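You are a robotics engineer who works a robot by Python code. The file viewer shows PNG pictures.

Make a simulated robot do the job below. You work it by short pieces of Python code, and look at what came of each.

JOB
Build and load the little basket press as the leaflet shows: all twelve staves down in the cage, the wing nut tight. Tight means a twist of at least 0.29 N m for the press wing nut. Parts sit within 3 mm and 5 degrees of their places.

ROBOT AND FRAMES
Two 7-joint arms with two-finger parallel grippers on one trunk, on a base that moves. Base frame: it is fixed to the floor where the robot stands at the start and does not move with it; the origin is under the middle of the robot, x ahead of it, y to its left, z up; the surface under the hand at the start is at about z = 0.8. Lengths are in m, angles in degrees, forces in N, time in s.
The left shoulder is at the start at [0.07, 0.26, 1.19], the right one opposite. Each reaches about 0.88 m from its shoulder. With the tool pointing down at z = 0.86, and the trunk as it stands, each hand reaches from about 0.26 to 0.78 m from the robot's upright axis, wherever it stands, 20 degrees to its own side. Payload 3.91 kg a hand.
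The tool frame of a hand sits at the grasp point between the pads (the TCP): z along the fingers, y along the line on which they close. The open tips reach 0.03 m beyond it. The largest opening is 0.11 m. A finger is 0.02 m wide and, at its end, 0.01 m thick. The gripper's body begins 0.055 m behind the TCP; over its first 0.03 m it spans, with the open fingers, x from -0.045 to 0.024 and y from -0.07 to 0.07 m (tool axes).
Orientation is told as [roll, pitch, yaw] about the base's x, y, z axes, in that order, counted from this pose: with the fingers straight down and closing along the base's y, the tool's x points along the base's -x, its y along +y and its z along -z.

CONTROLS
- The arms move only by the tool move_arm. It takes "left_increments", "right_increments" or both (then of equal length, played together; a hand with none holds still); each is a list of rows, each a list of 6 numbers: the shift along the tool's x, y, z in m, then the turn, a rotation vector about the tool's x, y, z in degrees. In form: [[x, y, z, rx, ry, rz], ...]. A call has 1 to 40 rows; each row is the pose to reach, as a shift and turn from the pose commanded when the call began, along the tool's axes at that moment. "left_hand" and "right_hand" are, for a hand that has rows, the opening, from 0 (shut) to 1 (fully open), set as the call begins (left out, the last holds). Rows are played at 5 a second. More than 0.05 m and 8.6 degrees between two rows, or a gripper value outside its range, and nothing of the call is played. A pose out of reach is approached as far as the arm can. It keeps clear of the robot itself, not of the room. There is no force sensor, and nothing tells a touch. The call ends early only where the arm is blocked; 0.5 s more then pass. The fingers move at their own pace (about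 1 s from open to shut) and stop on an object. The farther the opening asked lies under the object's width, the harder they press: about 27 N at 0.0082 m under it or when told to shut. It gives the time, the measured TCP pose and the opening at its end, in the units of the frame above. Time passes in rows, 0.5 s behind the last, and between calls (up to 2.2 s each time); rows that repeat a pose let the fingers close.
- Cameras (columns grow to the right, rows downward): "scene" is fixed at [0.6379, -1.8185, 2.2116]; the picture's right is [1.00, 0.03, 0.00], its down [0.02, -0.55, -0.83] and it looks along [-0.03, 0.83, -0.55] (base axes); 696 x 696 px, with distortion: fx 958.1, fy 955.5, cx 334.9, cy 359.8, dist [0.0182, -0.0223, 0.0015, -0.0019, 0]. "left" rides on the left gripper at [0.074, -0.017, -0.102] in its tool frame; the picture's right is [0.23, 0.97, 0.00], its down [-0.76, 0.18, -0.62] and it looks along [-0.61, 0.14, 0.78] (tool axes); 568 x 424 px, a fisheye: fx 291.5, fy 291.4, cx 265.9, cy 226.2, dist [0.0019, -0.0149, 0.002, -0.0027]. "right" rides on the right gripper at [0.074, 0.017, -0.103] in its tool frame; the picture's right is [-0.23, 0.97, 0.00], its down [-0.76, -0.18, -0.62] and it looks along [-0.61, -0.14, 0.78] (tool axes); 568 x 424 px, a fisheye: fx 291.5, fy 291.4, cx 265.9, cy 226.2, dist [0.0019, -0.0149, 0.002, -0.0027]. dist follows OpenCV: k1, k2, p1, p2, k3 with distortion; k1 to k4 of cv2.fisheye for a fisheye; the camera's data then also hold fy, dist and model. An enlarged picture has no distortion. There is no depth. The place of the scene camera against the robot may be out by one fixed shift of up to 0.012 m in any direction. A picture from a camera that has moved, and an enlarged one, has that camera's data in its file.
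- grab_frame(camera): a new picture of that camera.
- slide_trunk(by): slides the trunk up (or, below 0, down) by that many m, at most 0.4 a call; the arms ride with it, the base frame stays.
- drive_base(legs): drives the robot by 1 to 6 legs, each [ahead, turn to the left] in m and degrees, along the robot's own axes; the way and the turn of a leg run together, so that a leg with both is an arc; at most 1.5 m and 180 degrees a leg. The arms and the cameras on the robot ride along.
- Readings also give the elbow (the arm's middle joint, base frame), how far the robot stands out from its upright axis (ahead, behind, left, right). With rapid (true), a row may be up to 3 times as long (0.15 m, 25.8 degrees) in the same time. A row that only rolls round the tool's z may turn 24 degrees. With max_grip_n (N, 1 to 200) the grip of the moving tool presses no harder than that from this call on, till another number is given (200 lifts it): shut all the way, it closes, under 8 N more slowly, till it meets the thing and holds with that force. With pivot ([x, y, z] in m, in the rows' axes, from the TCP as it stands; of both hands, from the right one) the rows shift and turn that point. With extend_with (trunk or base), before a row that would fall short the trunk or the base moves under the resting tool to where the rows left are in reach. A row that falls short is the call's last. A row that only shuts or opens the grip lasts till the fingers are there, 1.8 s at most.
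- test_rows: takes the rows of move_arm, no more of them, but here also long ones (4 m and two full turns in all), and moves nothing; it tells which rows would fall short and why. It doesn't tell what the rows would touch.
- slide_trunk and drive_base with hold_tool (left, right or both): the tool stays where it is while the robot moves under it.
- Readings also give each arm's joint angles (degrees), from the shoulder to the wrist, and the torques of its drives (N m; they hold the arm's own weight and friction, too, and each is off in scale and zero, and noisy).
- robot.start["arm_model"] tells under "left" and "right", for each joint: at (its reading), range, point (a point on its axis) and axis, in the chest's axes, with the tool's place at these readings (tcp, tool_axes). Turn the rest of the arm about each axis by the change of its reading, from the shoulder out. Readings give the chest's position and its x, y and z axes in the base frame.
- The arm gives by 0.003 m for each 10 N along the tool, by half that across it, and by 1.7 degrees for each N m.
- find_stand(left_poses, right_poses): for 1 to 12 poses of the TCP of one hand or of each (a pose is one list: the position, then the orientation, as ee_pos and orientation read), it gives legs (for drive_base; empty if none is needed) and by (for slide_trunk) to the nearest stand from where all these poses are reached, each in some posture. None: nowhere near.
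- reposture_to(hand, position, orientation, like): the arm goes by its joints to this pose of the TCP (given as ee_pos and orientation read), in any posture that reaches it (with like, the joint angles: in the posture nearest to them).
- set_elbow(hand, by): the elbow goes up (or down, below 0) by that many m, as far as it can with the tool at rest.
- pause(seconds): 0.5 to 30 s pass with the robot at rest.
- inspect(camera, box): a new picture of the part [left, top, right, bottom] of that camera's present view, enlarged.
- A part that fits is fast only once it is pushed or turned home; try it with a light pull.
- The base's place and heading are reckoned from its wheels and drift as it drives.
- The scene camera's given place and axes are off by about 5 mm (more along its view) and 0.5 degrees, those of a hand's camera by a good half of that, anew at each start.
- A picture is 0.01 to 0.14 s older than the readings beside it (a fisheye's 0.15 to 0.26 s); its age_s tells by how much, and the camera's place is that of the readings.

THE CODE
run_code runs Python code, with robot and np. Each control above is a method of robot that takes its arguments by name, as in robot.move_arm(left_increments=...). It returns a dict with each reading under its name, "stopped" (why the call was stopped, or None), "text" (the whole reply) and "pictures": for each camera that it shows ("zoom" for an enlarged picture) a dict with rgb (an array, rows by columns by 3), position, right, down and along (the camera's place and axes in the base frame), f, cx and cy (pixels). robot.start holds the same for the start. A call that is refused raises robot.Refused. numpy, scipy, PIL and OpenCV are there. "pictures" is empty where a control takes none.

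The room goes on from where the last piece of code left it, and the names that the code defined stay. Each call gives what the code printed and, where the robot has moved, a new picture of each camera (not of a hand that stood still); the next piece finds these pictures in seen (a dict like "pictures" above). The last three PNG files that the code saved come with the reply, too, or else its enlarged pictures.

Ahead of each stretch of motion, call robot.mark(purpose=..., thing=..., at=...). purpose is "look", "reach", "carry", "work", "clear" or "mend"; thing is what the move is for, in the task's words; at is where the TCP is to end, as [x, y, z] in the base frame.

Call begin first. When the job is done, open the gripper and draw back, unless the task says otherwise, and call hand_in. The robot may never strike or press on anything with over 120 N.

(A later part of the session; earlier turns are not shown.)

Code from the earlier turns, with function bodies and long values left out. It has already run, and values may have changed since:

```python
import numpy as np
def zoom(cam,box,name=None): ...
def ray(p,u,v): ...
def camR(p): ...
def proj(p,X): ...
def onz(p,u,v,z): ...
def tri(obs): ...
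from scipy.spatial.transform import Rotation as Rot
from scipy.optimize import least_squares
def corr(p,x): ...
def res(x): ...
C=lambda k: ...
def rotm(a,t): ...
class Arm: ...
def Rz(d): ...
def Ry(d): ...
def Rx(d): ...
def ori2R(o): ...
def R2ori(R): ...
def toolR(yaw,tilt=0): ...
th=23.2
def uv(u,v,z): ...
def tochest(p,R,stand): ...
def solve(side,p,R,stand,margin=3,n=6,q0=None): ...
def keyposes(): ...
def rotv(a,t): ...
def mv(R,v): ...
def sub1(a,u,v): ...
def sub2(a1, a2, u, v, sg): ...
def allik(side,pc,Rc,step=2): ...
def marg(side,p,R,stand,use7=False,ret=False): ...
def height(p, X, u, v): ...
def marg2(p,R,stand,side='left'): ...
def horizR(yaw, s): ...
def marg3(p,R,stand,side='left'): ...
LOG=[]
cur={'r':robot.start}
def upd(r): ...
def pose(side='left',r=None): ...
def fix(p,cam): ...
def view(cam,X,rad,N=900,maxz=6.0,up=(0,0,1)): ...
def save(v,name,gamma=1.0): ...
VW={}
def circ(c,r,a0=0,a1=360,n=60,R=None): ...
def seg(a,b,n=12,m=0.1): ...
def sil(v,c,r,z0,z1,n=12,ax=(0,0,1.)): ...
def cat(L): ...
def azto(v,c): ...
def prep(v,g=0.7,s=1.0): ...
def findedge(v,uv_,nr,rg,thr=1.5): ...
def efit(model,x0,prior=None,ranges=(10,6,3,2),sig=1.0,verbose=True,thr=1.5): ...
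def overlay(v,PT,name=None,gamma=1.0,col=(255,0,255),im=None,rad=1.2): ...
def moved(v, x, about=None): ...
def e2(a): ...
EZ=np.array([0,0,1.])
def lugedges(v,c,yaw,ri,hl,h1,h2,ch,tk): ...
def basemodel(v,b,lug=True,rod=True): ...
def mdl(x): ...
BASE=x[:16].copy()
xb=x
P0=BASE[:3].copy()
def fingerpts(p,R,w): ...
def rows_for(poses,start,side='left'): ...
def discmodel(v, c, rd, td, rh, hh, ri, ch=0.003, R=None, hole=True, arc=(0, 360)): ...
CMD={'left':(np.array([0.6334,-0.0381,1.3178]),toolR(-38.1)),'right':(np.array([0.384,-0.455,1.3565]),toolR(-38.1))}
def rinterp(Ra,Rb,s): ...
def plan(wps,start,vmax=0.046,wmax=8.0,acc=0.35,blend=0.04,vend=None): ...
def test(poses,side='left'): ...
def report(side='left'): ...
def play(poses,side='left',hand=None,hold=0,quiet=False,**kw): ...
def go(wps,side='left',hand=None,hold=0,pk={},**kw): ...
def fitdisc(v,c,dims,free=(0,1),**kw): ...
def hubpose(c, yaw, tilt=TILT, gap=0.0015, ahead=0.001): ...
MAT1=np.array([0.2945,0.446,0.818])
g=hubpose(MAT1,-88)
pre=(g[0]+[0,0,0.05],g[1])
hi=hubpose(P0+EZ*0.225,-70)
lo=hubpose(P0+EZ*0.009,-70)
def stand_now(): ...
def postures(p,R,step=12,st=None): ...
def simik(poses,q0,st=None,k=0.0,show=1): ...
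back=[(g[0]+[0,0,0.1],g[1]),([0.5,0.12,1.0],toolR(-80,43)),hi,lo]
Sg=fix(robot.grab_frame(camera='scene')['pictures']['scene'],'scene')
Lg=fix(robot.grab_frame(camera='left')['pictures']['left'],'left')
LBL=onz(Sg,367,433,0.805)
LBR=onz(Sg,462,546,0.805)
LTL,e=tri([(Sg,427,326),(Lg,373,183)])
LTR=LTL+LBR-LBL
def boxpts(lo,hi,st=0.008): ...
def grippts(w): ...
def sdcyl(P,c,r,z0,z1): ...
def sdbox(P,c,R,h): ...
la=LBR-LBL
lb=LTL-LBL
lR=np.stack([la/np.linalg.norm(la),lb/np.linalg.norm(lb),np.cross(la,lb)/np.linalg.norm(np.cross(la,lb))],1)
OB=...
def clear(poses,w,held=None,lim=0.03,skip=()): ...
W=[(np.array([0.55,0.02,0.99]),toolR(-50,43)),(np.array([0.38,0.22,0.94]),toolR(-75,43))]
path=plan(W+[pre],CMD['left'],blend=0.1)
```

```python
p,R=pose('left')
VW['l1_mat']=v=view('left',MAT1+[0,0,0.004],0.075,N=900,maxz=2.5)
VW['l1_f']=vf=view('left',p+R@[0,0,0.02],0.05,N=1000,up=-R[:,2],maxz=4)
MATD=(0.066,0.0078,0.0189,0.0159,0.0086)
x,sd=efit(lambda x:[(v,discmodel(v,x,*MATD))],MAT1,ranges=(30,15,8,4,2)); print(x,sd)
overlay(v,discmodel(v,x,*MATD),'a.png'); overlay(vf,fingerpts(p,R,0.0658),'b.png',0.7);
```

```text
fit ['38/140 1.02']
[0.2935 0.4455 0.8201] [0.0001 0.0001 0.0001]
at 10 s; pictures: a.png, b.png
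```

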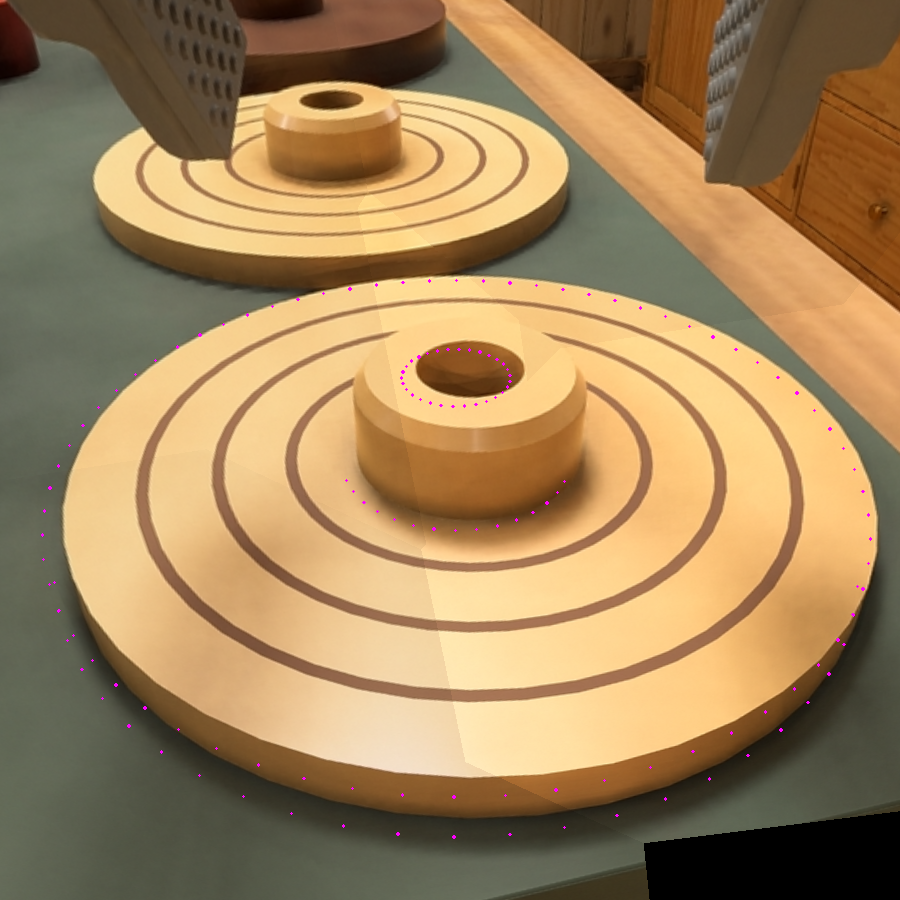

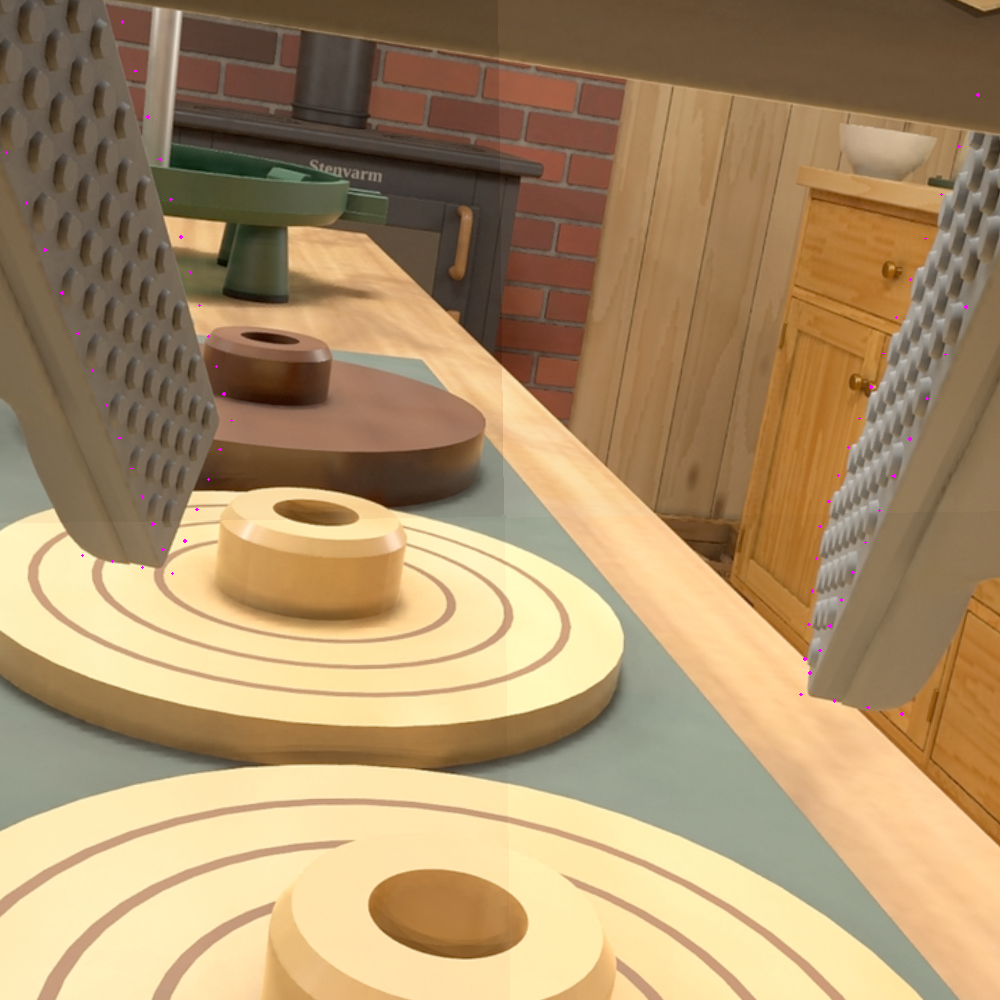

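```python
def circres(v,c,r,px,R=None):
    P=proj(v,circ(c,r,n=720,R=R)[0]); return [np.linalg.norm(P-np.array(q),axis=1).min() for q in px]
s=least_squares(lambda x:np.r_[proj(v,x+EZ*0.0159)-[470,369],circres(v,x,0.066,[(63,515),(878,525),(465,275),(465,776)])],MAT1,x_scale=1e-3,diff_step=1e-4); print(s.x,s.fun)
x,sd=efit(lambda x:[(v,discmodel(v,x[:3],0.066,*x[3:7],R=Rot.from_rotvec([x[7],x[8],0]).as_matrix()))],np.r_[s.x,MATD[1:],0,0],ranges=(10,6,4,2)); print(x,sd*1000)
m1=x[:3].copy()
x,sd=efit(lambda x:[(v,discmodel(v,x,*MATD))],m1,ranges=(6,4,2)); print(x,sd); m1=x
overlay(v,discmodel(v,x,*MATD),'a.png')
s=least_squares(lambda x:np.r_[proj(v,x+EZ*0.0159)-[331,99],circres(v,x,0.066,[(94,180),(568,166),(330,258)])],[0.3523,0.3134,0.818],x_scale=1e-3,diff_step=1e-4); print(s.x,s.fun)
x,sd=efit(lambda x:[(v,discmodel(v,x,*MATD))],s.x,ranges=(6,4,2)); print(x,sd); m2=x
```

```text
[0.2917 0.4422 0.8199] [ 0.3848 -0.7628  1.4819  0.6944  0.8649  1.3416]
fit ['134/140 0.13']
[ 0.2919  0.4422  0.8199  0.008   0.019   0.016   0.0087  0.0002 -0.0037] [0.0251 0.0585 0.0562 0.0864 0.0739 0.0566 0.0413 0.8143 0.7563]
fit ['134/140 0.55']
[0.2919 0.4423 0.82  ] [0.     0.     0.0001]
[0.3503 0.3086 0.82  ] [0.5166 1.3723 0.19   0.7084 1.327 ]
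fit ['130/140 0.33']
[0.3503 0.3088 0.8202] [0.0001 0.0002 0.0001]
at 10 s; pictures: a.png
```

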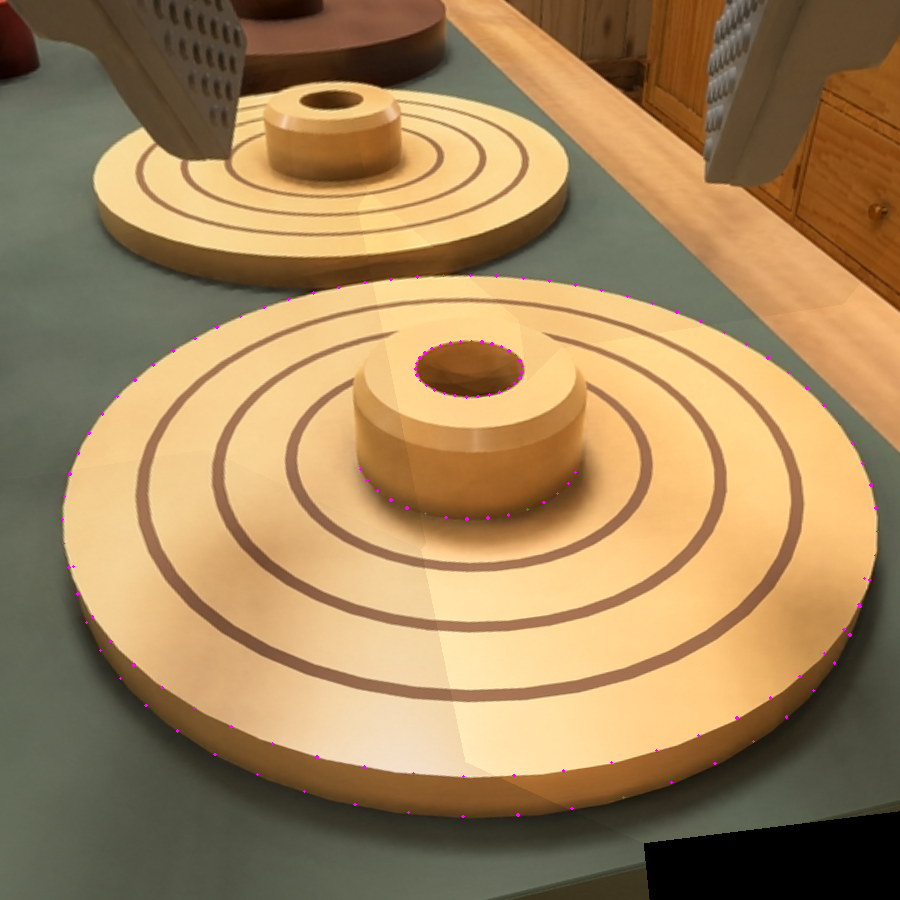

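```python
def recal(v,x):
    # re-pose a hand view with hand-eye correction x (camera axes)
    g=v['raw']; R=camR(g); R2=R@Rot.from_rotvec(x[3:]).as_matrix(); q=dict(v); q['position']=np.array(g['position'])+R@x[:3]
    q['right'],q['down'],q['along']=(R2@v['Rrel']).T; return q
FO=[('lf1',0.1102,-1,+1,(383,499)),('lf1',0.1102,-1,-1,(319,403)),('lf2',0.1102,1,1,(299,497)),('lf2',0.1102,1,-1,(391,425)),
    ('l1_f',0.0658,1,1,(163,567)),('l1_f',0.0658,1,-1,(218,428)),('l1_f',0.0658,-1,1,(809,694))]
def fres(x):
    r=[]
    for n,w,s,sx,px in FO:
        v=recal(VW[n],x[:6]); p,R=v['tool']; r+=list((proj(v,p+R@[sx*x[6],s*(w/2+x[7]),x[8]])-px)/2.0)
    return np.r_[r,x[:3]/0.002,x[3:6]/0.004,(x[6]-0.0098)/0.0004,(x[7]-0.0006)/0.0004,(x[8]-0.0298)/0.0003]
s=least_squares(fres,np.r_[np.zeros(6),0.01,0.0006,0.03],x_scale=1e-3); print(s.x*1000,s.fun); print(np.sqrt(np.diag(np.linalg.inv(s.jac.T@s.jac)))*1000)
for n in ('lf1','l1_f'):
    p,R=VW[n]['tool']; g0=VW[n]['raw']; print(R.T@(g0['position']-p), R.T@np.array(g0['along']))
```

```text
[-0.118  -0.1419 -0.6948 -0.921  -1.1425 -0.0577  9.5199  1.0097 29.8064] [ 0.4613  1.2953  2.2006  1.1418 -1.158   2.7576 -1.5739  1.3995  0.0849 -0.6593  0.6745 -3.3754 -0.7411 -2.1447 -0.059  -0.0709 -0.3474 -0.2302 -0.2856
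 -0.0144 -0.7002  1.0242  0.0213]
[0.5996 0.6177 0.9001 3.7627 3.5793 2.0133 0.1193 0.2532 0.2972]
[ 0.0739 -0.0159 -0.1014] [-0.6066  0.1416  0.7823]
[ 0.0748 -0.0161 -0.102 ] [-0.6055  0.1405  0.7833]
at 10 s; pictures: none, as the robot has not moved
```

```python
g1=robot.grab_frame(camera='right'); print(g1['text']); g1=g1['pictures']['right']
for gg in (VW['right0']['raw'],g1): print(gg['position'],gg['along'],gg['right'])
for l in LOG: print(l['right_ee_pos'],l['right_orientation'])
for cam in ('left','right'):
    p,R=pose(cam,robot.start); g0=robot.start['pictures'][cam]; print(cam,R.T@(g0['position']-p), R.T@np.array(g0['along']))
p,R=pose('right',LOG[1]); g0=VW['right0']['raw']; print(R.T@(g0['position']-p), R.T@np.array(g0['along']))
p,R=pose('right'); g0=g1; print(R.T@(g0['position']-p), R.T@np.array(g0['along']))
```

```text
taken
[ 0.3355 -0.3949  1.4604] [ 0.3896 -0.4866 -0.7819] [ 0.7795  0.6264 -0.0013]
[ 0.3368 -0.3969  1.4608] [ 0.3881 -0.4865 -0.7828] [ 0.7797  0.6262 -0.0026]
[0.5835, -0.1219, 1.3561] [-0.1, 0.1, -0.1]
[0.384, -0.455, 1.3568] [-0.1, 0.0, -38.1]
[0.3843, -0.4549, 1.3567] [-0.1, 0.0, -38.1]
left [ 0.0755 -0.017  -0.1018] [-0.6071  0.1416  0.7819]
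right [ 0.0737  0.0168 -0.1029] [-0.6065 -0.1397  0.7826]
[ 0.0753  0.0172 -0.1036] [-0.6068 -0.1412  0.7821]
[ 0.0732  0.0162 -0.1041] [-0.6056 -0.142   0.783 ]
at 10 s; pictures: none, as the robot has not moved
```

```python
al=np.array([-0.6065,0.1412,0.7824]); rt=np.array([0.2265,0.974,0.0]); al/=np.linalg.norm(al); rt-=al*(rt@al); rt/=np.linalg.norm(rt)
HE0=(np.array([0.0744,-0.0167,-0.102]),np.stack([rt,np.cross(al,rt),al],1))
def he(x): return HE0[0]+HE0[1]@x[:3],HE0[1]@Rot.from_rotvec(x[3:6]).as_matrix()
def attool(v,T,x=None):
    t,Rc=he(HEX if x is None else x); prep(v); q=dict(v); q['position']=T[0]+T[1]@t; q['right'],q['down'],q['along']=(T[1]@Rc@v['Rrel']).T; return q
I0=(np.zeros(3),np.eye(3))
def fres(x):
    r=[]
    for n,w,s,sx,px in FO: r+=list((proj(attool(VW[n],I0,x),[sx*x[6],s*(w/2+x[7]),x[8]])-px)/1.5)
    return np.r_[r,x[:3]/0.002,x[3:6]/0.004,(x[6]-0.0098)/0.0004,(x[7]-0.0006)/0.0004,(x[8]-0.0298)/0.0003]
s=least_squares(fres,np.r_[np.zeros(6),0.01,0.0006,0.03],x_scale=1e-3); print(s.x*1000,s.fun); print(np.sqrt(np.diag(np.linalg.inv(s.jac.T@s.jac)))*1000)
HEX=s.x[:6].copy()
def lview(X,rad,N=900,maxz=3,up=(0,0,1)):
    v=view('left',X,rad,N,maxz,up); v['cmd']=CMD['left']; v['read']=pose('left'); return attool(v,CMD['left'])
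VW['l1_mat']['cmd']=CMD['left']; VW['l1_mat']['read']=pose('left')
v=attool(VW['l1_mat'],CMD['left'])
MATD=(0.066,0.008,0.019,0.016,0.0087)
s=least_squares(lambda x:np.r_[proj(v,x+EZ*0.0159)-[470,369],circres(v,x,0.066,[(63,515),(878,525),(465,275),(465,776)])],MAT1,x_scale=1e-3,diff_step=1e-4)
def tiltR(a,b): return Rot.from_rotvec([a,b,0]).as_matrix()
x,sd=efit(lambda x:[(v,discmodel(v,x[:3],*MATD,R=tiltR(*x[3:])))],np.r_[s.x,0,0],ranges=(6,4,2)); print(x,np.degrees(x[3:]))
m1=x[:3].copy()
```

```text
[ 0.3505 -0.3722  0.3647 -0.9838  0.058  -0.6999  9.3774  0.8496 29.7884] [-1.1034  0.11    1.885   0.7753 -0.0841  1.6657 -1.4944  0.6574 -0.1969  0.2491  0.624  -2.6036 -0.2113 -0.5595  0.1752 -0.1861  0.1824 -0.2459  0.0145
 -0.175  -1.0564  0.6239 -0.0388]
[0.5712 0.605  0.7886 3.732  3.4377 1.6587 0.0942 0.2203 0.2971]
fit ['134/140 0.15']
[ 0.2933  0.4454  0.8208  0.0032 -0.0048] [ 0.1807 -0.2735]
at 10 s; pictures: none, as the robot has not moved
```

```python
g=hubpose(m1,-88)
robot.mark(purpose='reach',thing='first press mat',at=[float(a) for a in g[0]])
go([g],pk=dict(vmax=0.02))
def grip(w,side='left',**kw): return play([CMD[side]],side,hand=w,**kw)
grip(0)
VW['l2']=v=lview(m1+[0,0,0.01],0.075,maxz=2.5)
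x,sd=efit(lambda x:[(v,discmodel(v,x[:3],*MATD,R=tiltR(*x[3:])))],np.r_[m1,0,0],ranges=(14,8,4,2)); print(x,np.degrees(x[3:]))
overlay(v,discmodel(v,x[:3],*MATD,R=tiltR(*x[3:])),'a.png')
p,R=CMD['left']; print(R.T@(x[:3]-p))
```

```text
t 11.4 stopped None pos [0.2915 0.4584 0.8507] err mm [-1.3 -1.1 -0.4] rot [-0.31  0.13  0.06] w 0.0658
   q [-36.6, 65.0, -90.1, 60.8, 70.4, 33.1, 53.9] tau [-8.08, 17.71, -2.11, -0.52, 1.23, 0.42, -0.03] chest [0.0001, 0.0001, 1.3881]
t 12.2 stopped None pos [0.2916 0.4586 0.8502] err mm [-1.2 -0.9 -0.9] rot [-0.31  0.21 -0.01] w 0.0348
   q [-36.6, 64.9, -90.0, 60.5, 70.4, 33.2, 54.1] tau [-8.41, 18.57, -2.24, 0.0, 1.2, 0.29, -0.07] chest [-0.0001, -0.0001, 1.3881]
fit ['126/140 0.17']
[ 0.2935  0.4445  0.8206  0.0056 -0.0056] [ 0.3205 -0.3188]
[0.0097 0.0002 0.0325]
at 12 s; pictures: scene, left, a.png
```

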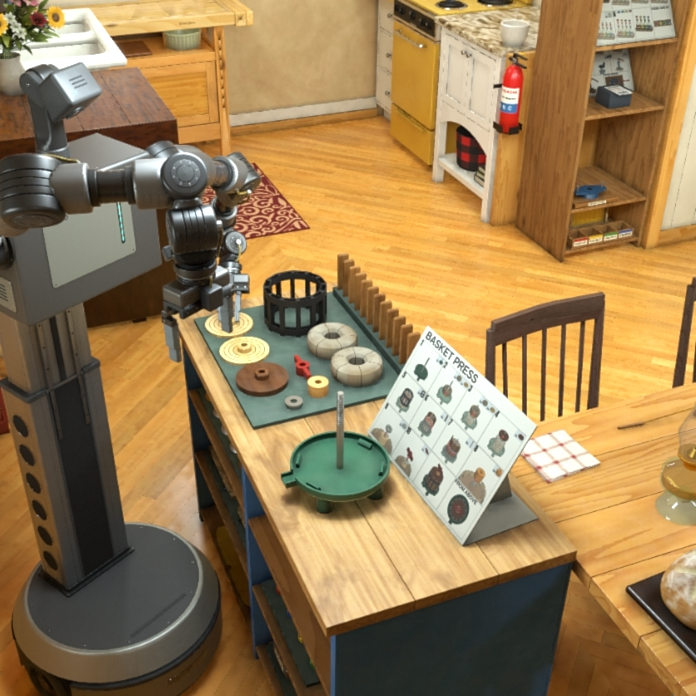

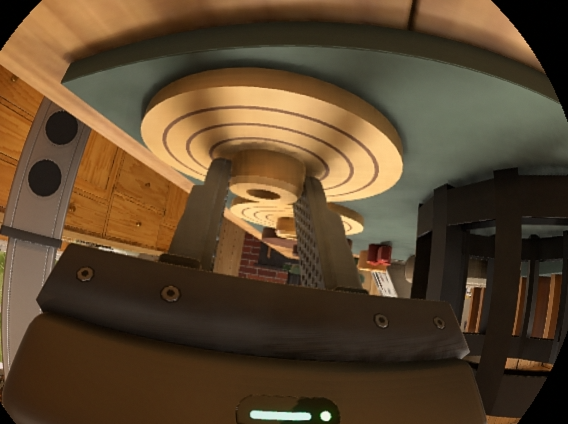

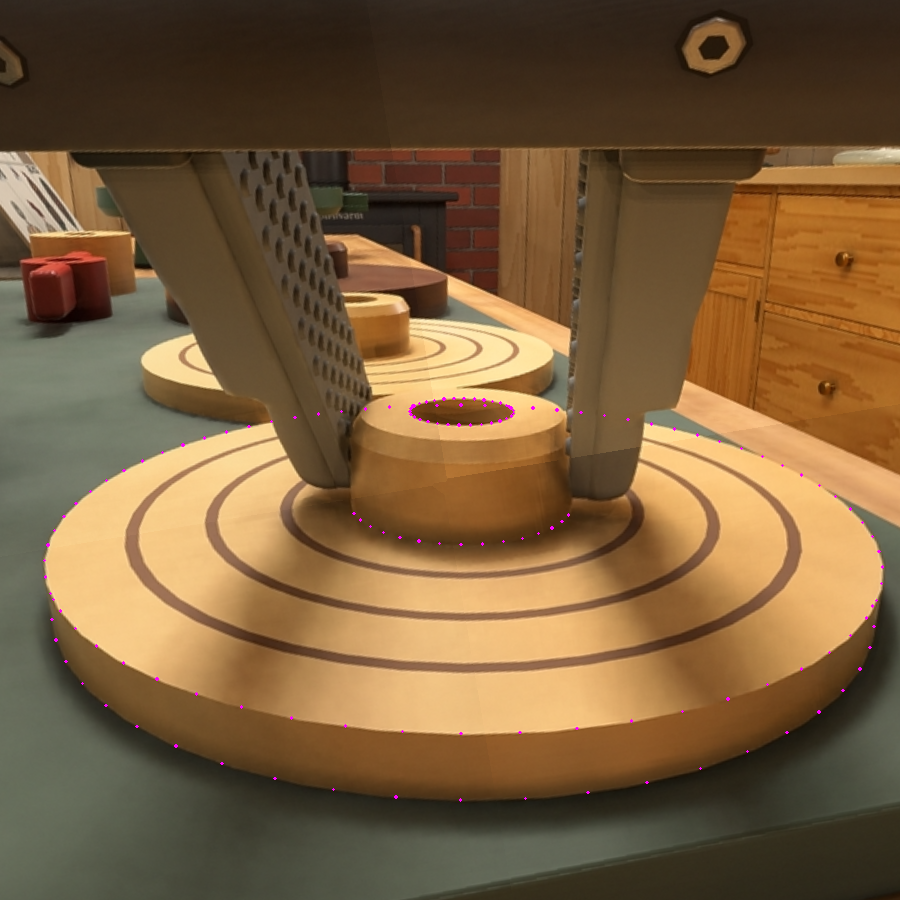

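```python
p,R=CMD['left']; HELD=dict(c=R.T@(x[:3]-p),R=R.T@tiltR(*x[3:]))
def heldpts(L):  # L: list of (z,r) rings in the part's frame
    return np.concatenate([circ([0,0,z],r,n=36)[0] for z,r in L])@HELD['R'].T+HELD['c']
def place(c,R): return np.array(c)-R@HELD['c'],R
def levelR(R):
    n=R@HELD['R'][:,2]; a=np.cross(n,EZ); return Rot.from_rotvec(a).as_matrix()@R
RODTOP=P0[2]+BASE[7]
Rp=toolR(-75,43)
hi=place([P0[0],P0[1],RODTOP+0.020],Rp); lo=place(P0+EZ*0.008,Rp)
W=[(p+[0,0,0.06],R),(np.array([0.40,0.2,0.96]),toolR(-82,43)),(hi[0]+[-0.035,0.1,0.012],Rp),hi]
path=plan(W,CMD['left'],blend=[0.04,0.1,0.06,0]); del OB['mat1']
hp=heldpts([(0,0.066),(-0.008,0.066),(-0.008,0.04),(-0.008,0.012)])
clear(path,0.036,hp); print(test(path+[lo])); clear(plan([lo],hi),0.05)
```

```text
clear: {'finger-table': (np.float64(23.6), 0), 'held-table': (np.float64(13.4), 0), 'held-cage': (np.float64(26.5), 2), 'body-cage': (np.float64(29.0), 3), 'held-rod': (np.float64(12.5), 20), 'finger-rod': (np.float64(23.8), 20)} of 21
every row is in reach
clear: {'finger-rod': (np.float64(16.8), 2), 'body-rod': (np.float64(13.0), 4), 'finger-tray': (np.float64(-6.1), 7)} of 8
at 12 s; pictures: scene
```

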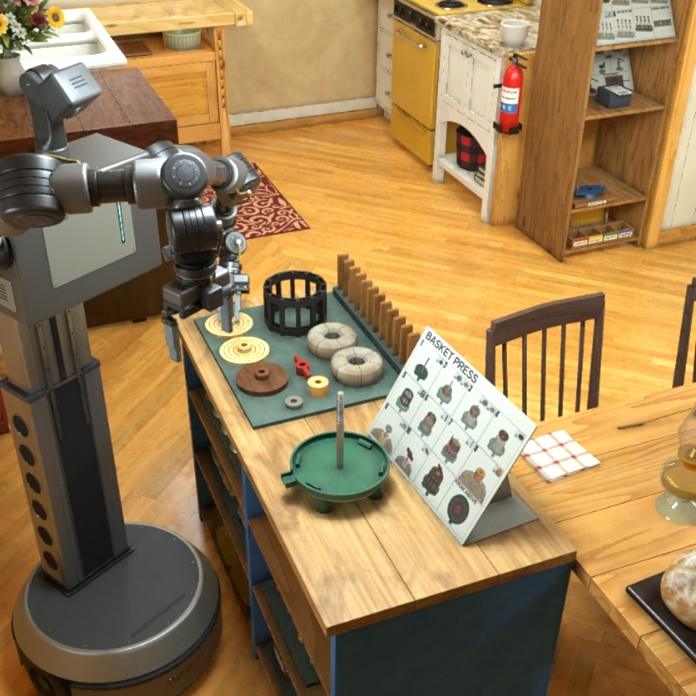

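```python
robot.mark(purpose='carry',thing='first press mat',at=[float(a) for a in lo[0]])
play(path)
c=np.array([P0[0],P0[1],RODTOP+0.02])
VW['l3']=lview(c+[0,0,-0.04],0.11,N=1000,maxz=2.5); save(VW['l3'],'a.png')
VW['s3']=view('scene',P0+[0,0,0.11],0.17,N=1000); save(VW['s3'],'b.png')
VW['r3']=view('right',P0+[0,0,0.11],0.17,N=1000,maxz=4); save(VW['r3'],'c.png')
```

```text
t 16.8 stopped None pos [ 0.6109 -0.1911  1.1027] err mm [-2.8 -2.3  0.9] rot [-0.06 -0.17 -0.06] w 0.0348
   q [52.4, 45.1, -49.5, 106.3, -61.5, -27.9, 87.7] tau [17.92, 7.72, 8.38, 4.1, 1.84, -0.02, -0.06] chest [-0.0004, -0.0004, 1.3893]
at 17 s; pictures: scene, left, a.png, b.png, c.png
```

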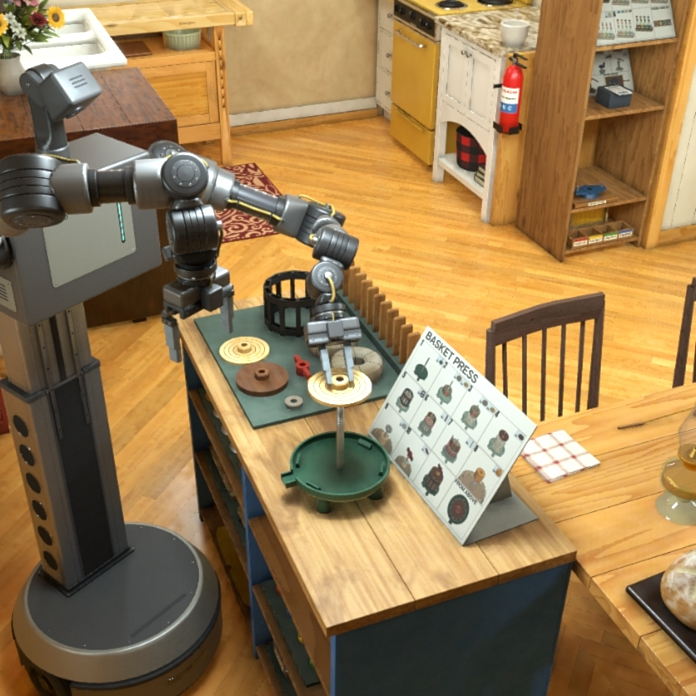

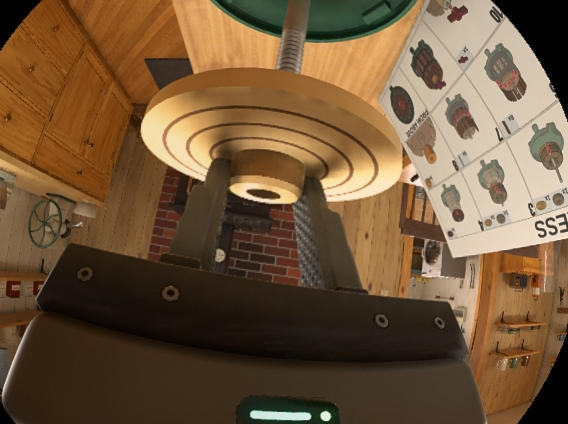

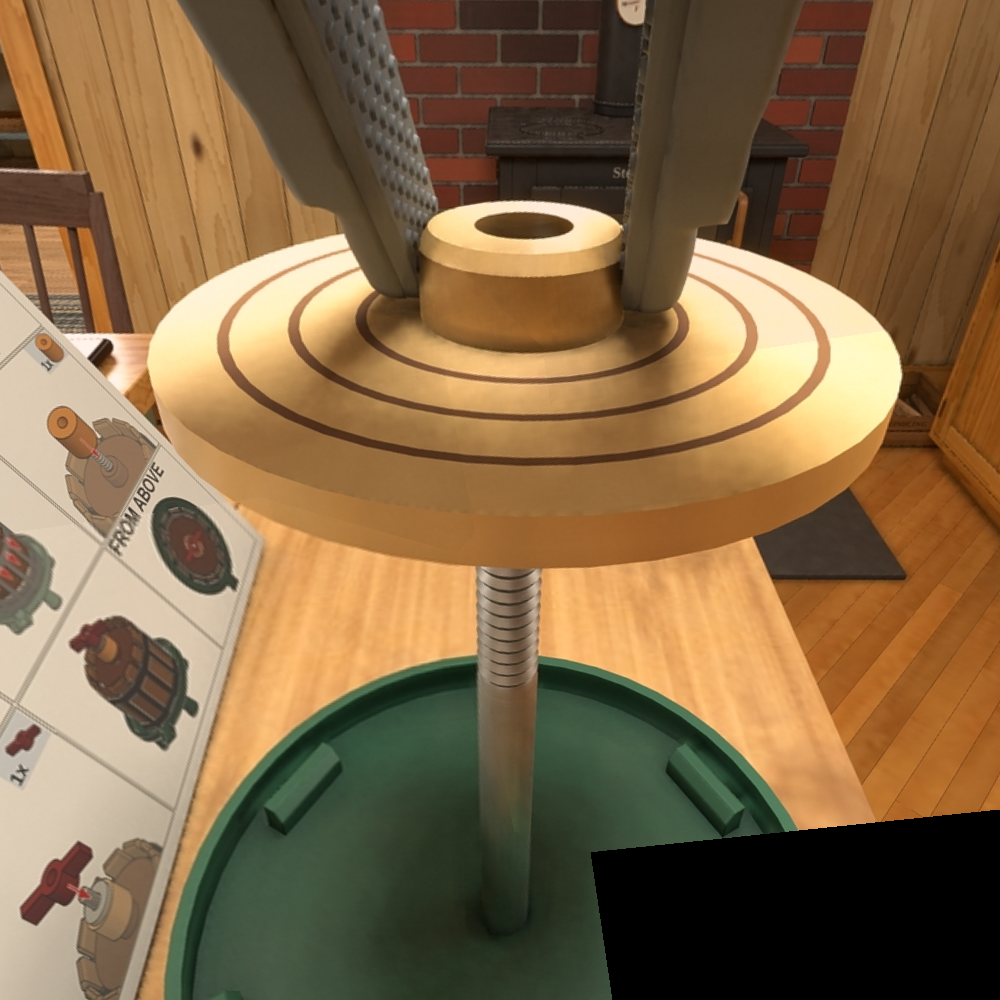

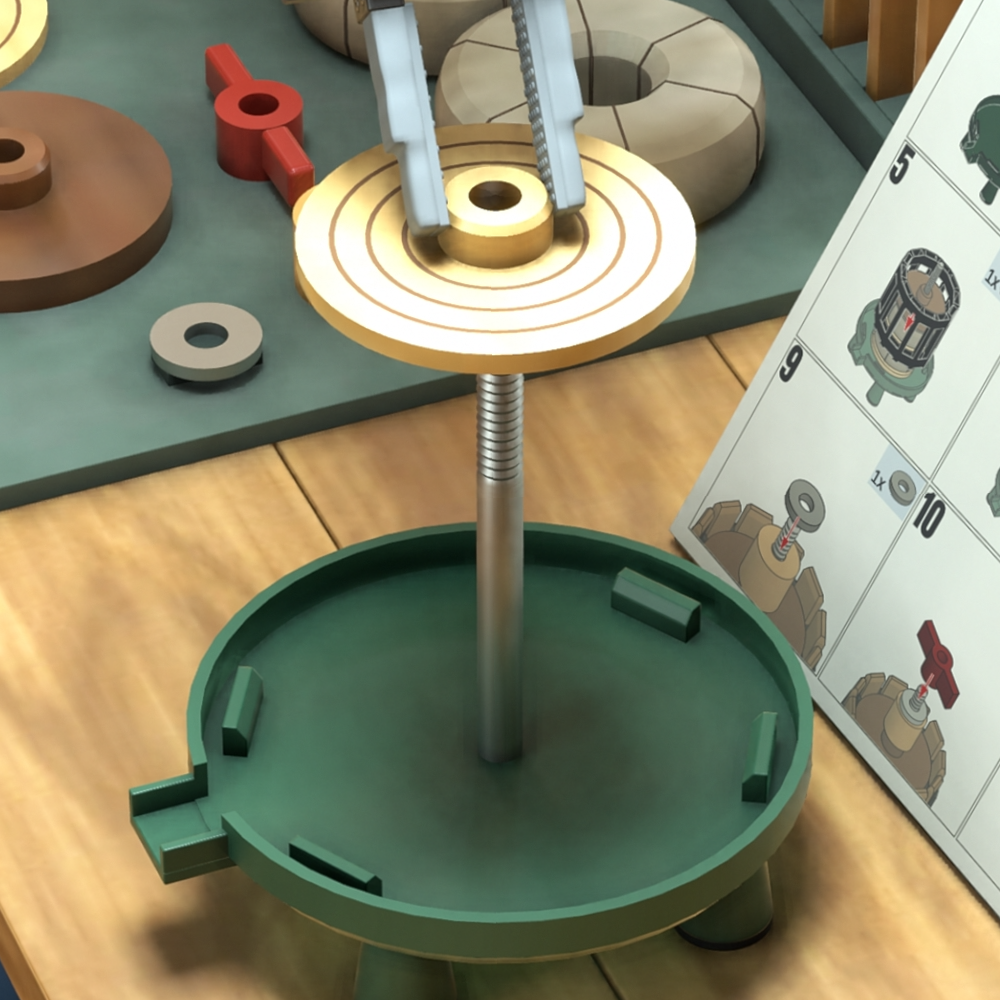

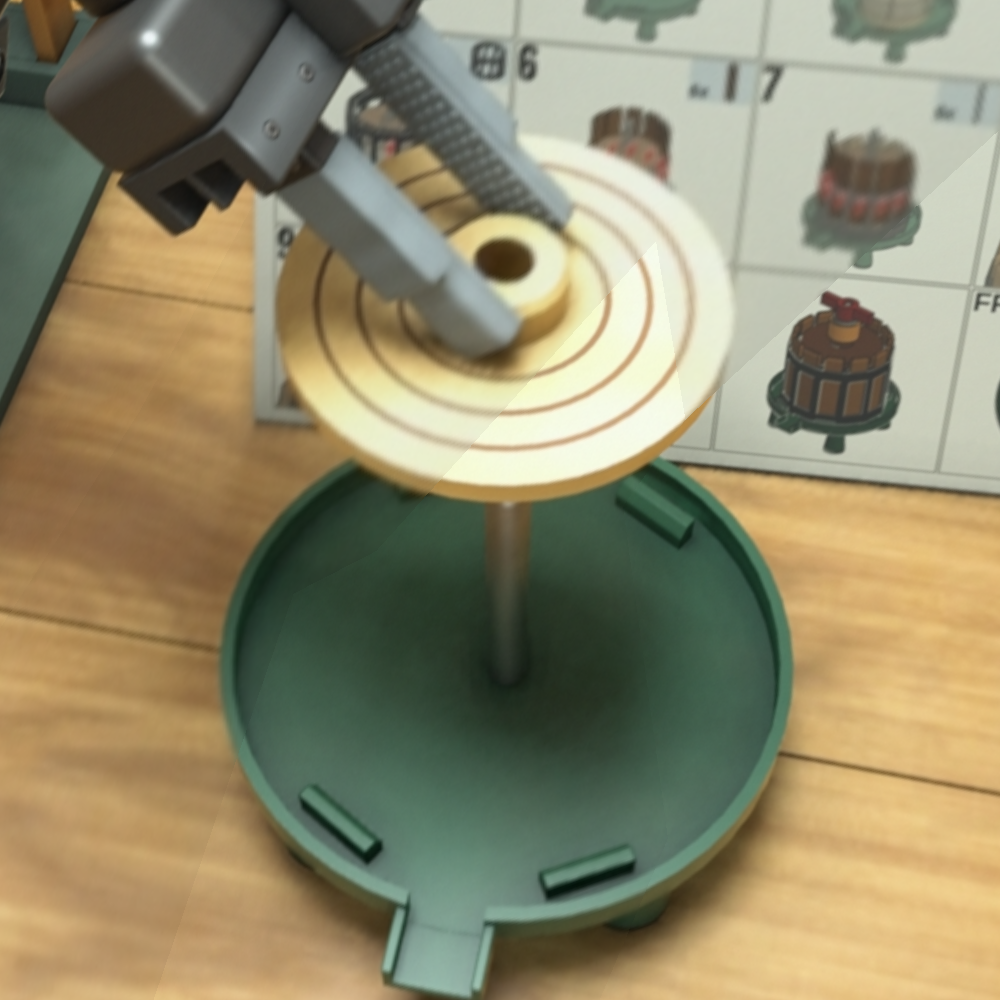

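```python
vr=moved(VW['right0'],xb[28:34]); RCAM=(vr['position'],camR(vr)@VW['right0']['Rrel'].T)
def rfix(v):
    prep(v); q=dict(v); q['position']=RCAM[0]; q['right'],q['down'],q['along']=(RCAM[1]@v['Rrel']).T; return q
def toolerr(T,x): return T[0]+x[:3],Rot.from_rotvec(x[3:6]).as_matrix()@T[1]
def vpose(v,x):
    if v['cam']=='left': return attool(v,toolerr(v['cmd'],x))
    return moved(rfix(v) if v['cam']=='right' else v,x)
PRI={'left':np.r_[[0.003]*3,[0.005]*3],'right':np.r_[[0.001]*3,[0.001]*3],'scene':np.r_[[0.0002]*3,[0.0001]*3]}
def joint(views,ref,part,x0,init=None,ranges=(12,8,5,3,2),draw=True,gamma=1.0,pprior=None):
    n=len(x0); nv=len(views); sg=np.concatenate([PRI[v['cam']] for v in views])
    def mdl(x):
        o=[]
        for i,v in enumerate(views):
            w=vpose(v,x[n+6*i:n+6*i+6])
            for f in (ref(w),part(w,x[:n]) if part else None):
                if f is not None: o.append((w,f))
        return o
    e0=np.zeros(6*nv) if init is None else np.concatenate(init)
    x,sd=efit(mdl,np.r_[x0,e0],prior=lambda x:np.r_[x[n:]/sg,pprior(x[:n]) if pprior else []],ranges=ranges)
    if draw:
        for i,(v,nm) in enumerate(zip(views,'abc')):
            w=vpose(v,x[n+6*i:n+6*i+6]); L=[f for f in (ref(w),part(w,x[:n]) if part else None) if f is not None]; overlay(w,cat(L),nm+'.png',gamma)
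    return x[:n],sd[:n],x[n:].reshape(nv,6)
def ref0(v): 
    m=basemodel(v,BASE,rod=False); return cat([m,sil(v,P0,0.0079,0.005,0.11,20)])
def readerr(v):
    return np.r_[v['read'][0]-v['cmd'][0],Rot.from_matrix(v['read'][1]@v['cmd'][1].T).as_rotvec()]
views=[VW['l3'],VW['s3'],VW['r3']]
e=readerr(VW['l3']); Tt=toolerr(CMD['left'],e); c0=Tt[0]+Tt[1]@HELD['c']
x,sd,E=joint(views,ref0,lambda v,x:discmodel(v,x[:3],*MATD,R=tiltR(*x[3:])),np.r_[c0,0,0],init=[e,np.zeros(6),np.zeros(6)])
print('disc-rod mm',(x[:3]-[P0[0],P0[1],RODTOP])*1000,np.degrees(x[3:]),sd*1000); print(E*1000)
```

```text
fit ['194/364 0.39', '130/140 0.17', '306/332 0.26', '134/140 0.18', '245/332 0.44', '83/140 0.83']
disc-rod mm [-1.5465 -0.0019 18.675 ] [ 0.0761 -0.1729] [0.0556 0.1224 0.1027 0.8237 0.6534]
[[-1.5389  0.2809 -1.2421 -5.3886 -0.7439 -0.9825]
 [-0.0141 -0.1016  0.1477 -0.0256 -0.0004  0.0067]
 [ 0.7532 -1.5898 -1.002   3.1155  0.4029 -0.5311]]
at 17 s; pictures: a.png, b.png, c.png
```

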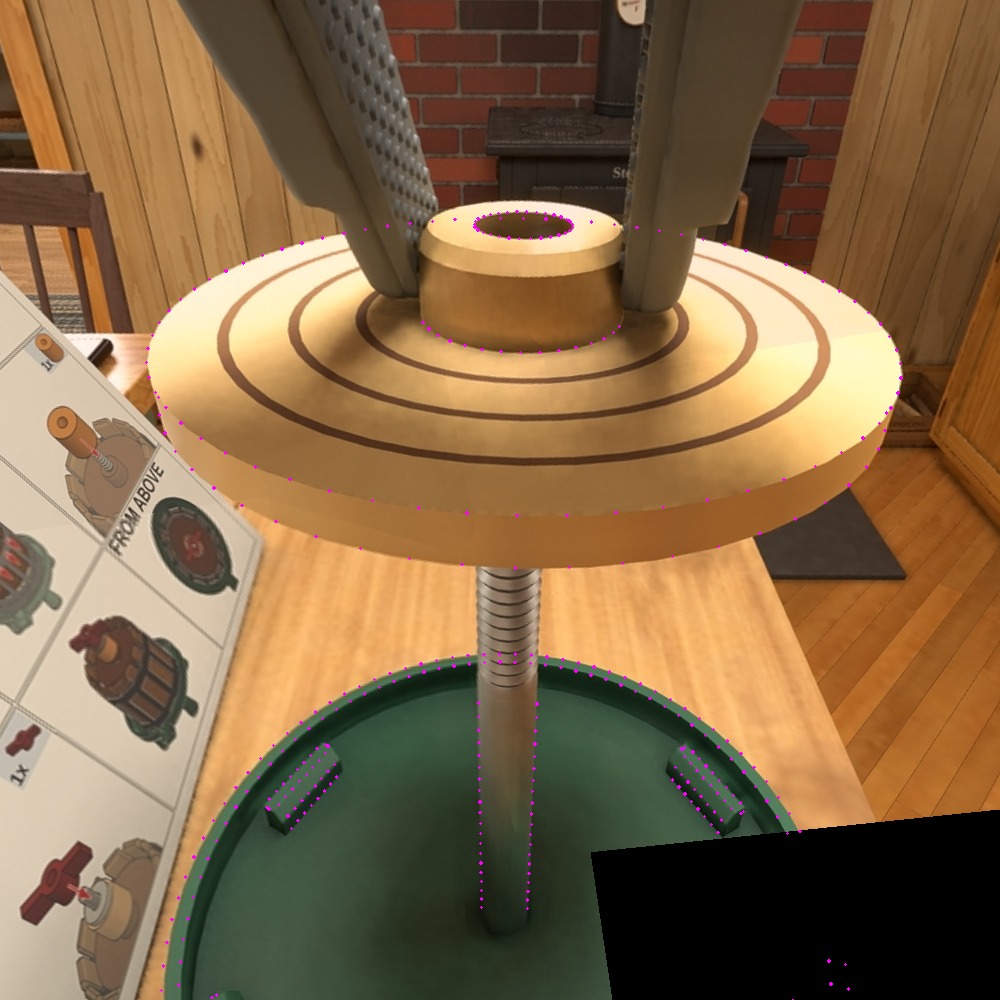

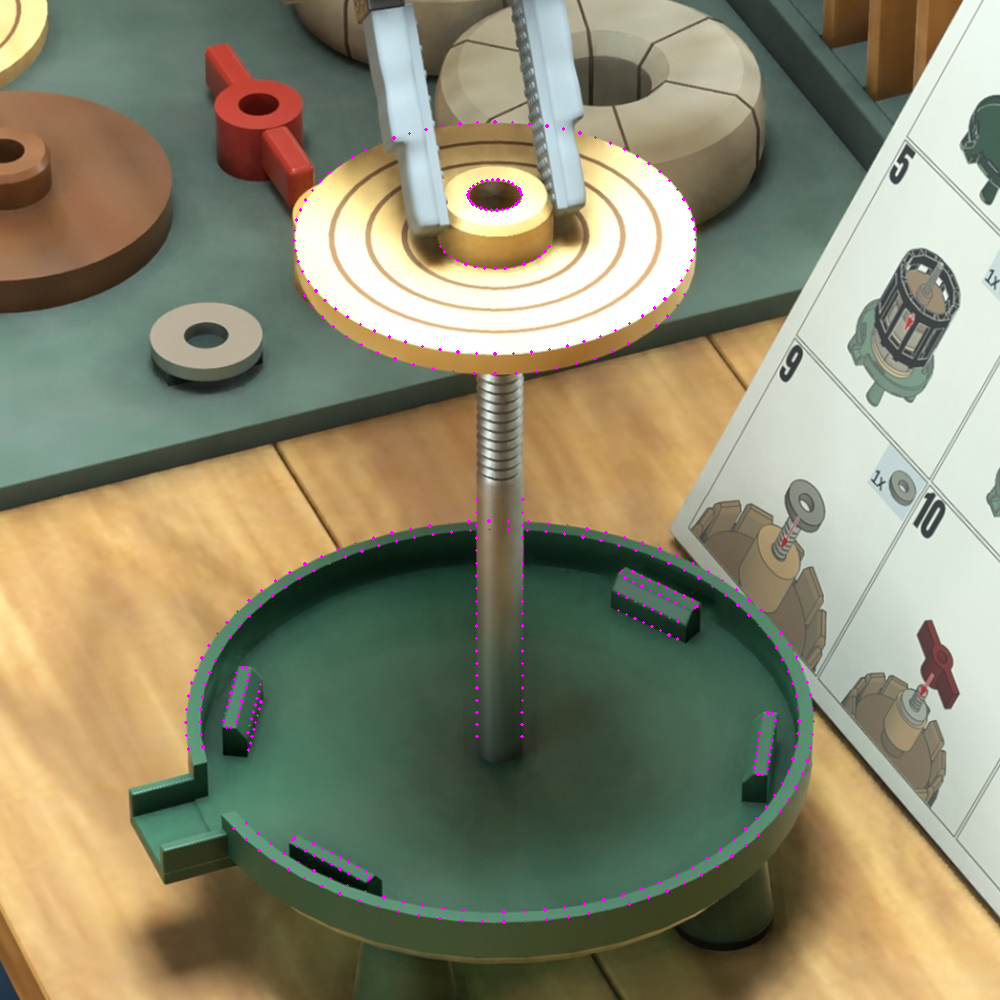

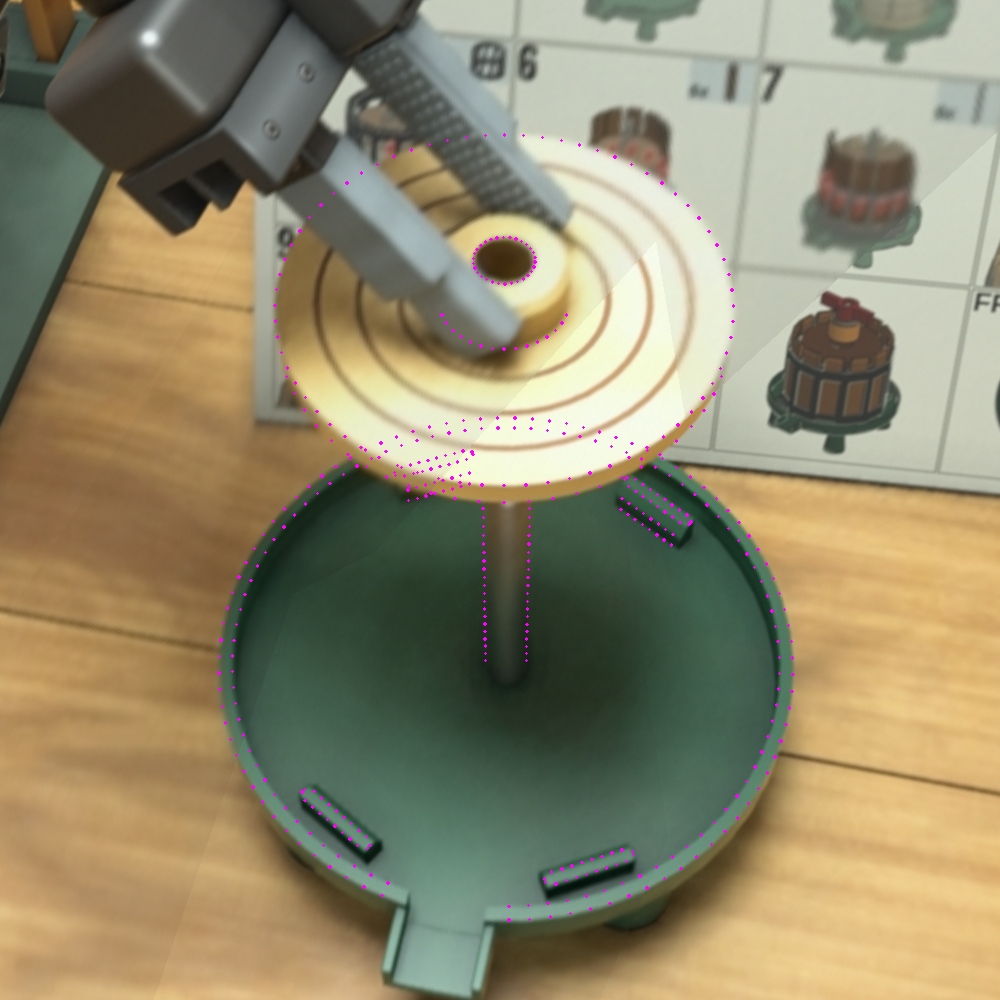

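```python
p,R=CMD['left']; d=np.array([P0[0],P0[1],0])-[x[0],x[1],0]
dz=(P0[2]+0.008+0.0003)-x[2]
W=[(p+d+[0,0,-0.006],R,0.008),(p+d+[0,0,-0.03],R,0.008),(p+d+[0,0.0005,dz+0.015],R,0.025),(p+d+[0,0.0005,dz],R,0.006)]
go(W,pk=dict(blend=0.002))
VW['s4']=view('scene',P0+[0,0,0.03],0.125,N=800)
x,sd,E=joint([VW['s4']],lambda v:basemodel(v,BASE,rod=False),lambda v,x:discmodel(v,[x[0],P0[1],x[1]],*MATD),[P0[0],P0[2]+0.008])
print((x-[P0[0],P0[2]+0.008])*1000,E*1000)
```

```text
t 20.1 stopped None pos [ 0.6137 -0.1898  0.8901] err mm [-1.5 -1.5 -0.2] rot [-0.17 -0.12 -0.13] w 0.0348
   q [34.3, 37.3, -55.9, 81.1, -29.4, -20.7, 53.9] tau [17.88, 9.41, 7.55, 5.26, 1.7, 0.4, -0.02] chest [0.0005, -0.0, 1.3885]
fit ['270/292 0.16', '122/140 0.31']
[0.9532 1.257 ] [[ 0.0059 -0.0452  0.0322  0.0036  0.0132  0.0003]]
at 20 s; pictures: scene, left, a.png
```

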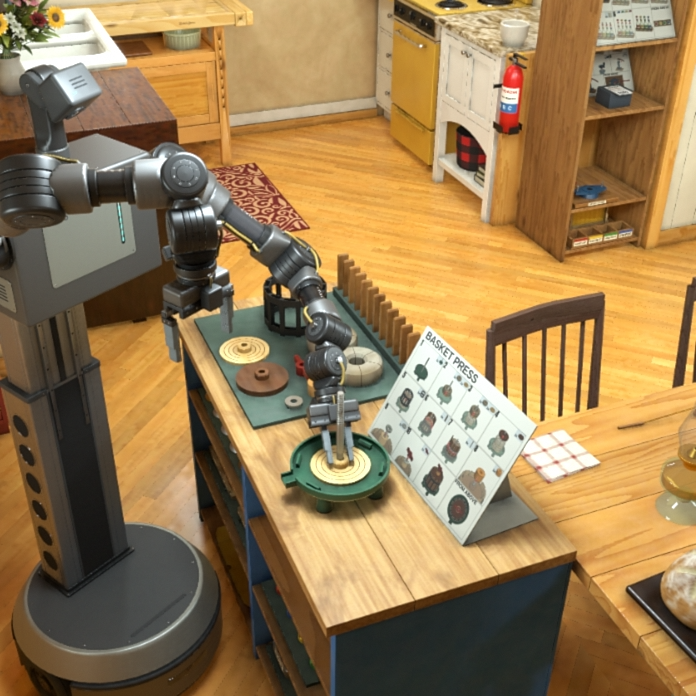

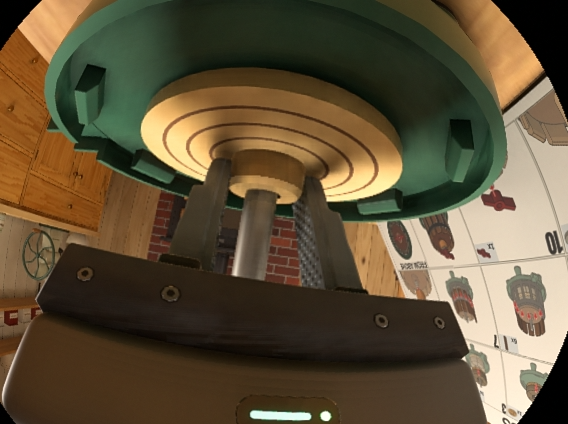

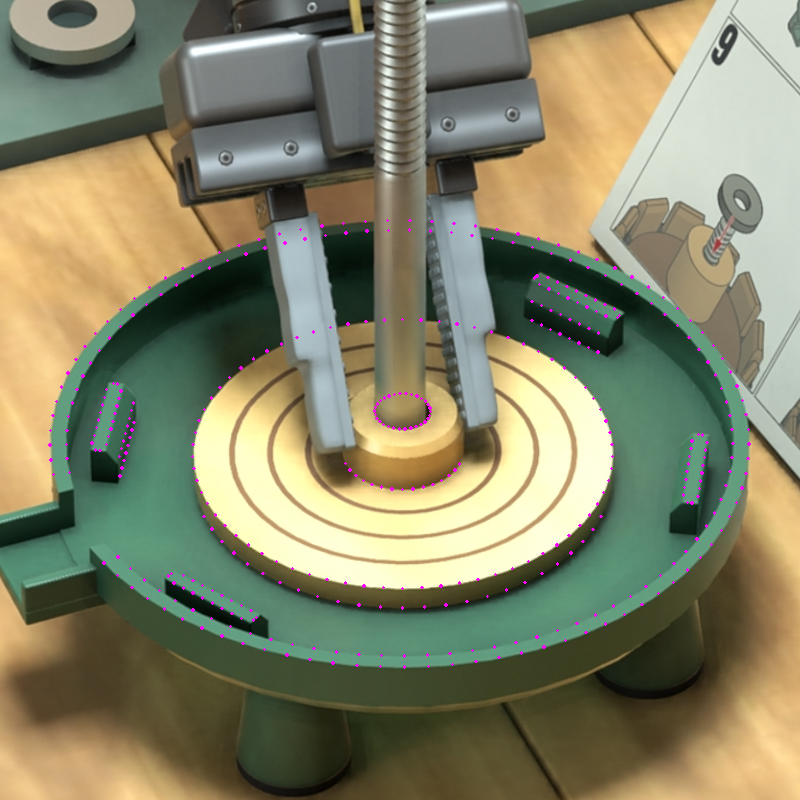

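```python
def bagmodel(v,c,d,R=None,outer=True):
    # c: centre of the top; d=(r_ch, r_hole, z_hole, r_top, r2, z2)
    ax=EZ if R is None else R[:,2]; c=np.array(c); az=azto(v,c)
    L=[circ(c,d[0],n=40,R=R),circ(c-ax*d[2],d[1],az+110,az+250,14,R)]
    if outer: L+=[circ(c,d[3],n=60,R=R),circ(c-ax*d[5],d[4],az-100,az+100,34,R)]
    return cat(L)
vl=moved(VW['l0_bags'],xb[22:28]); vs=VW['s_bags']
BD=np.array([0.0278,0.0206,0.008,0.059,0.0645,0.0046])
for c in ([0.651,0.217,0.858],[0.586,0.333,0.858]):
    im1=overlay(vl,bagmodel(vl,c,BD),im=None if c[0]>0.6 else im1); im2=overlay(vs,bagmodel(vs,c,BD),im=None if c[0]>0.6 else im2)
im1.save('a.png'); im2.save('b.png')
```

```text
at 20 s; pictures: a.png, b.png
```

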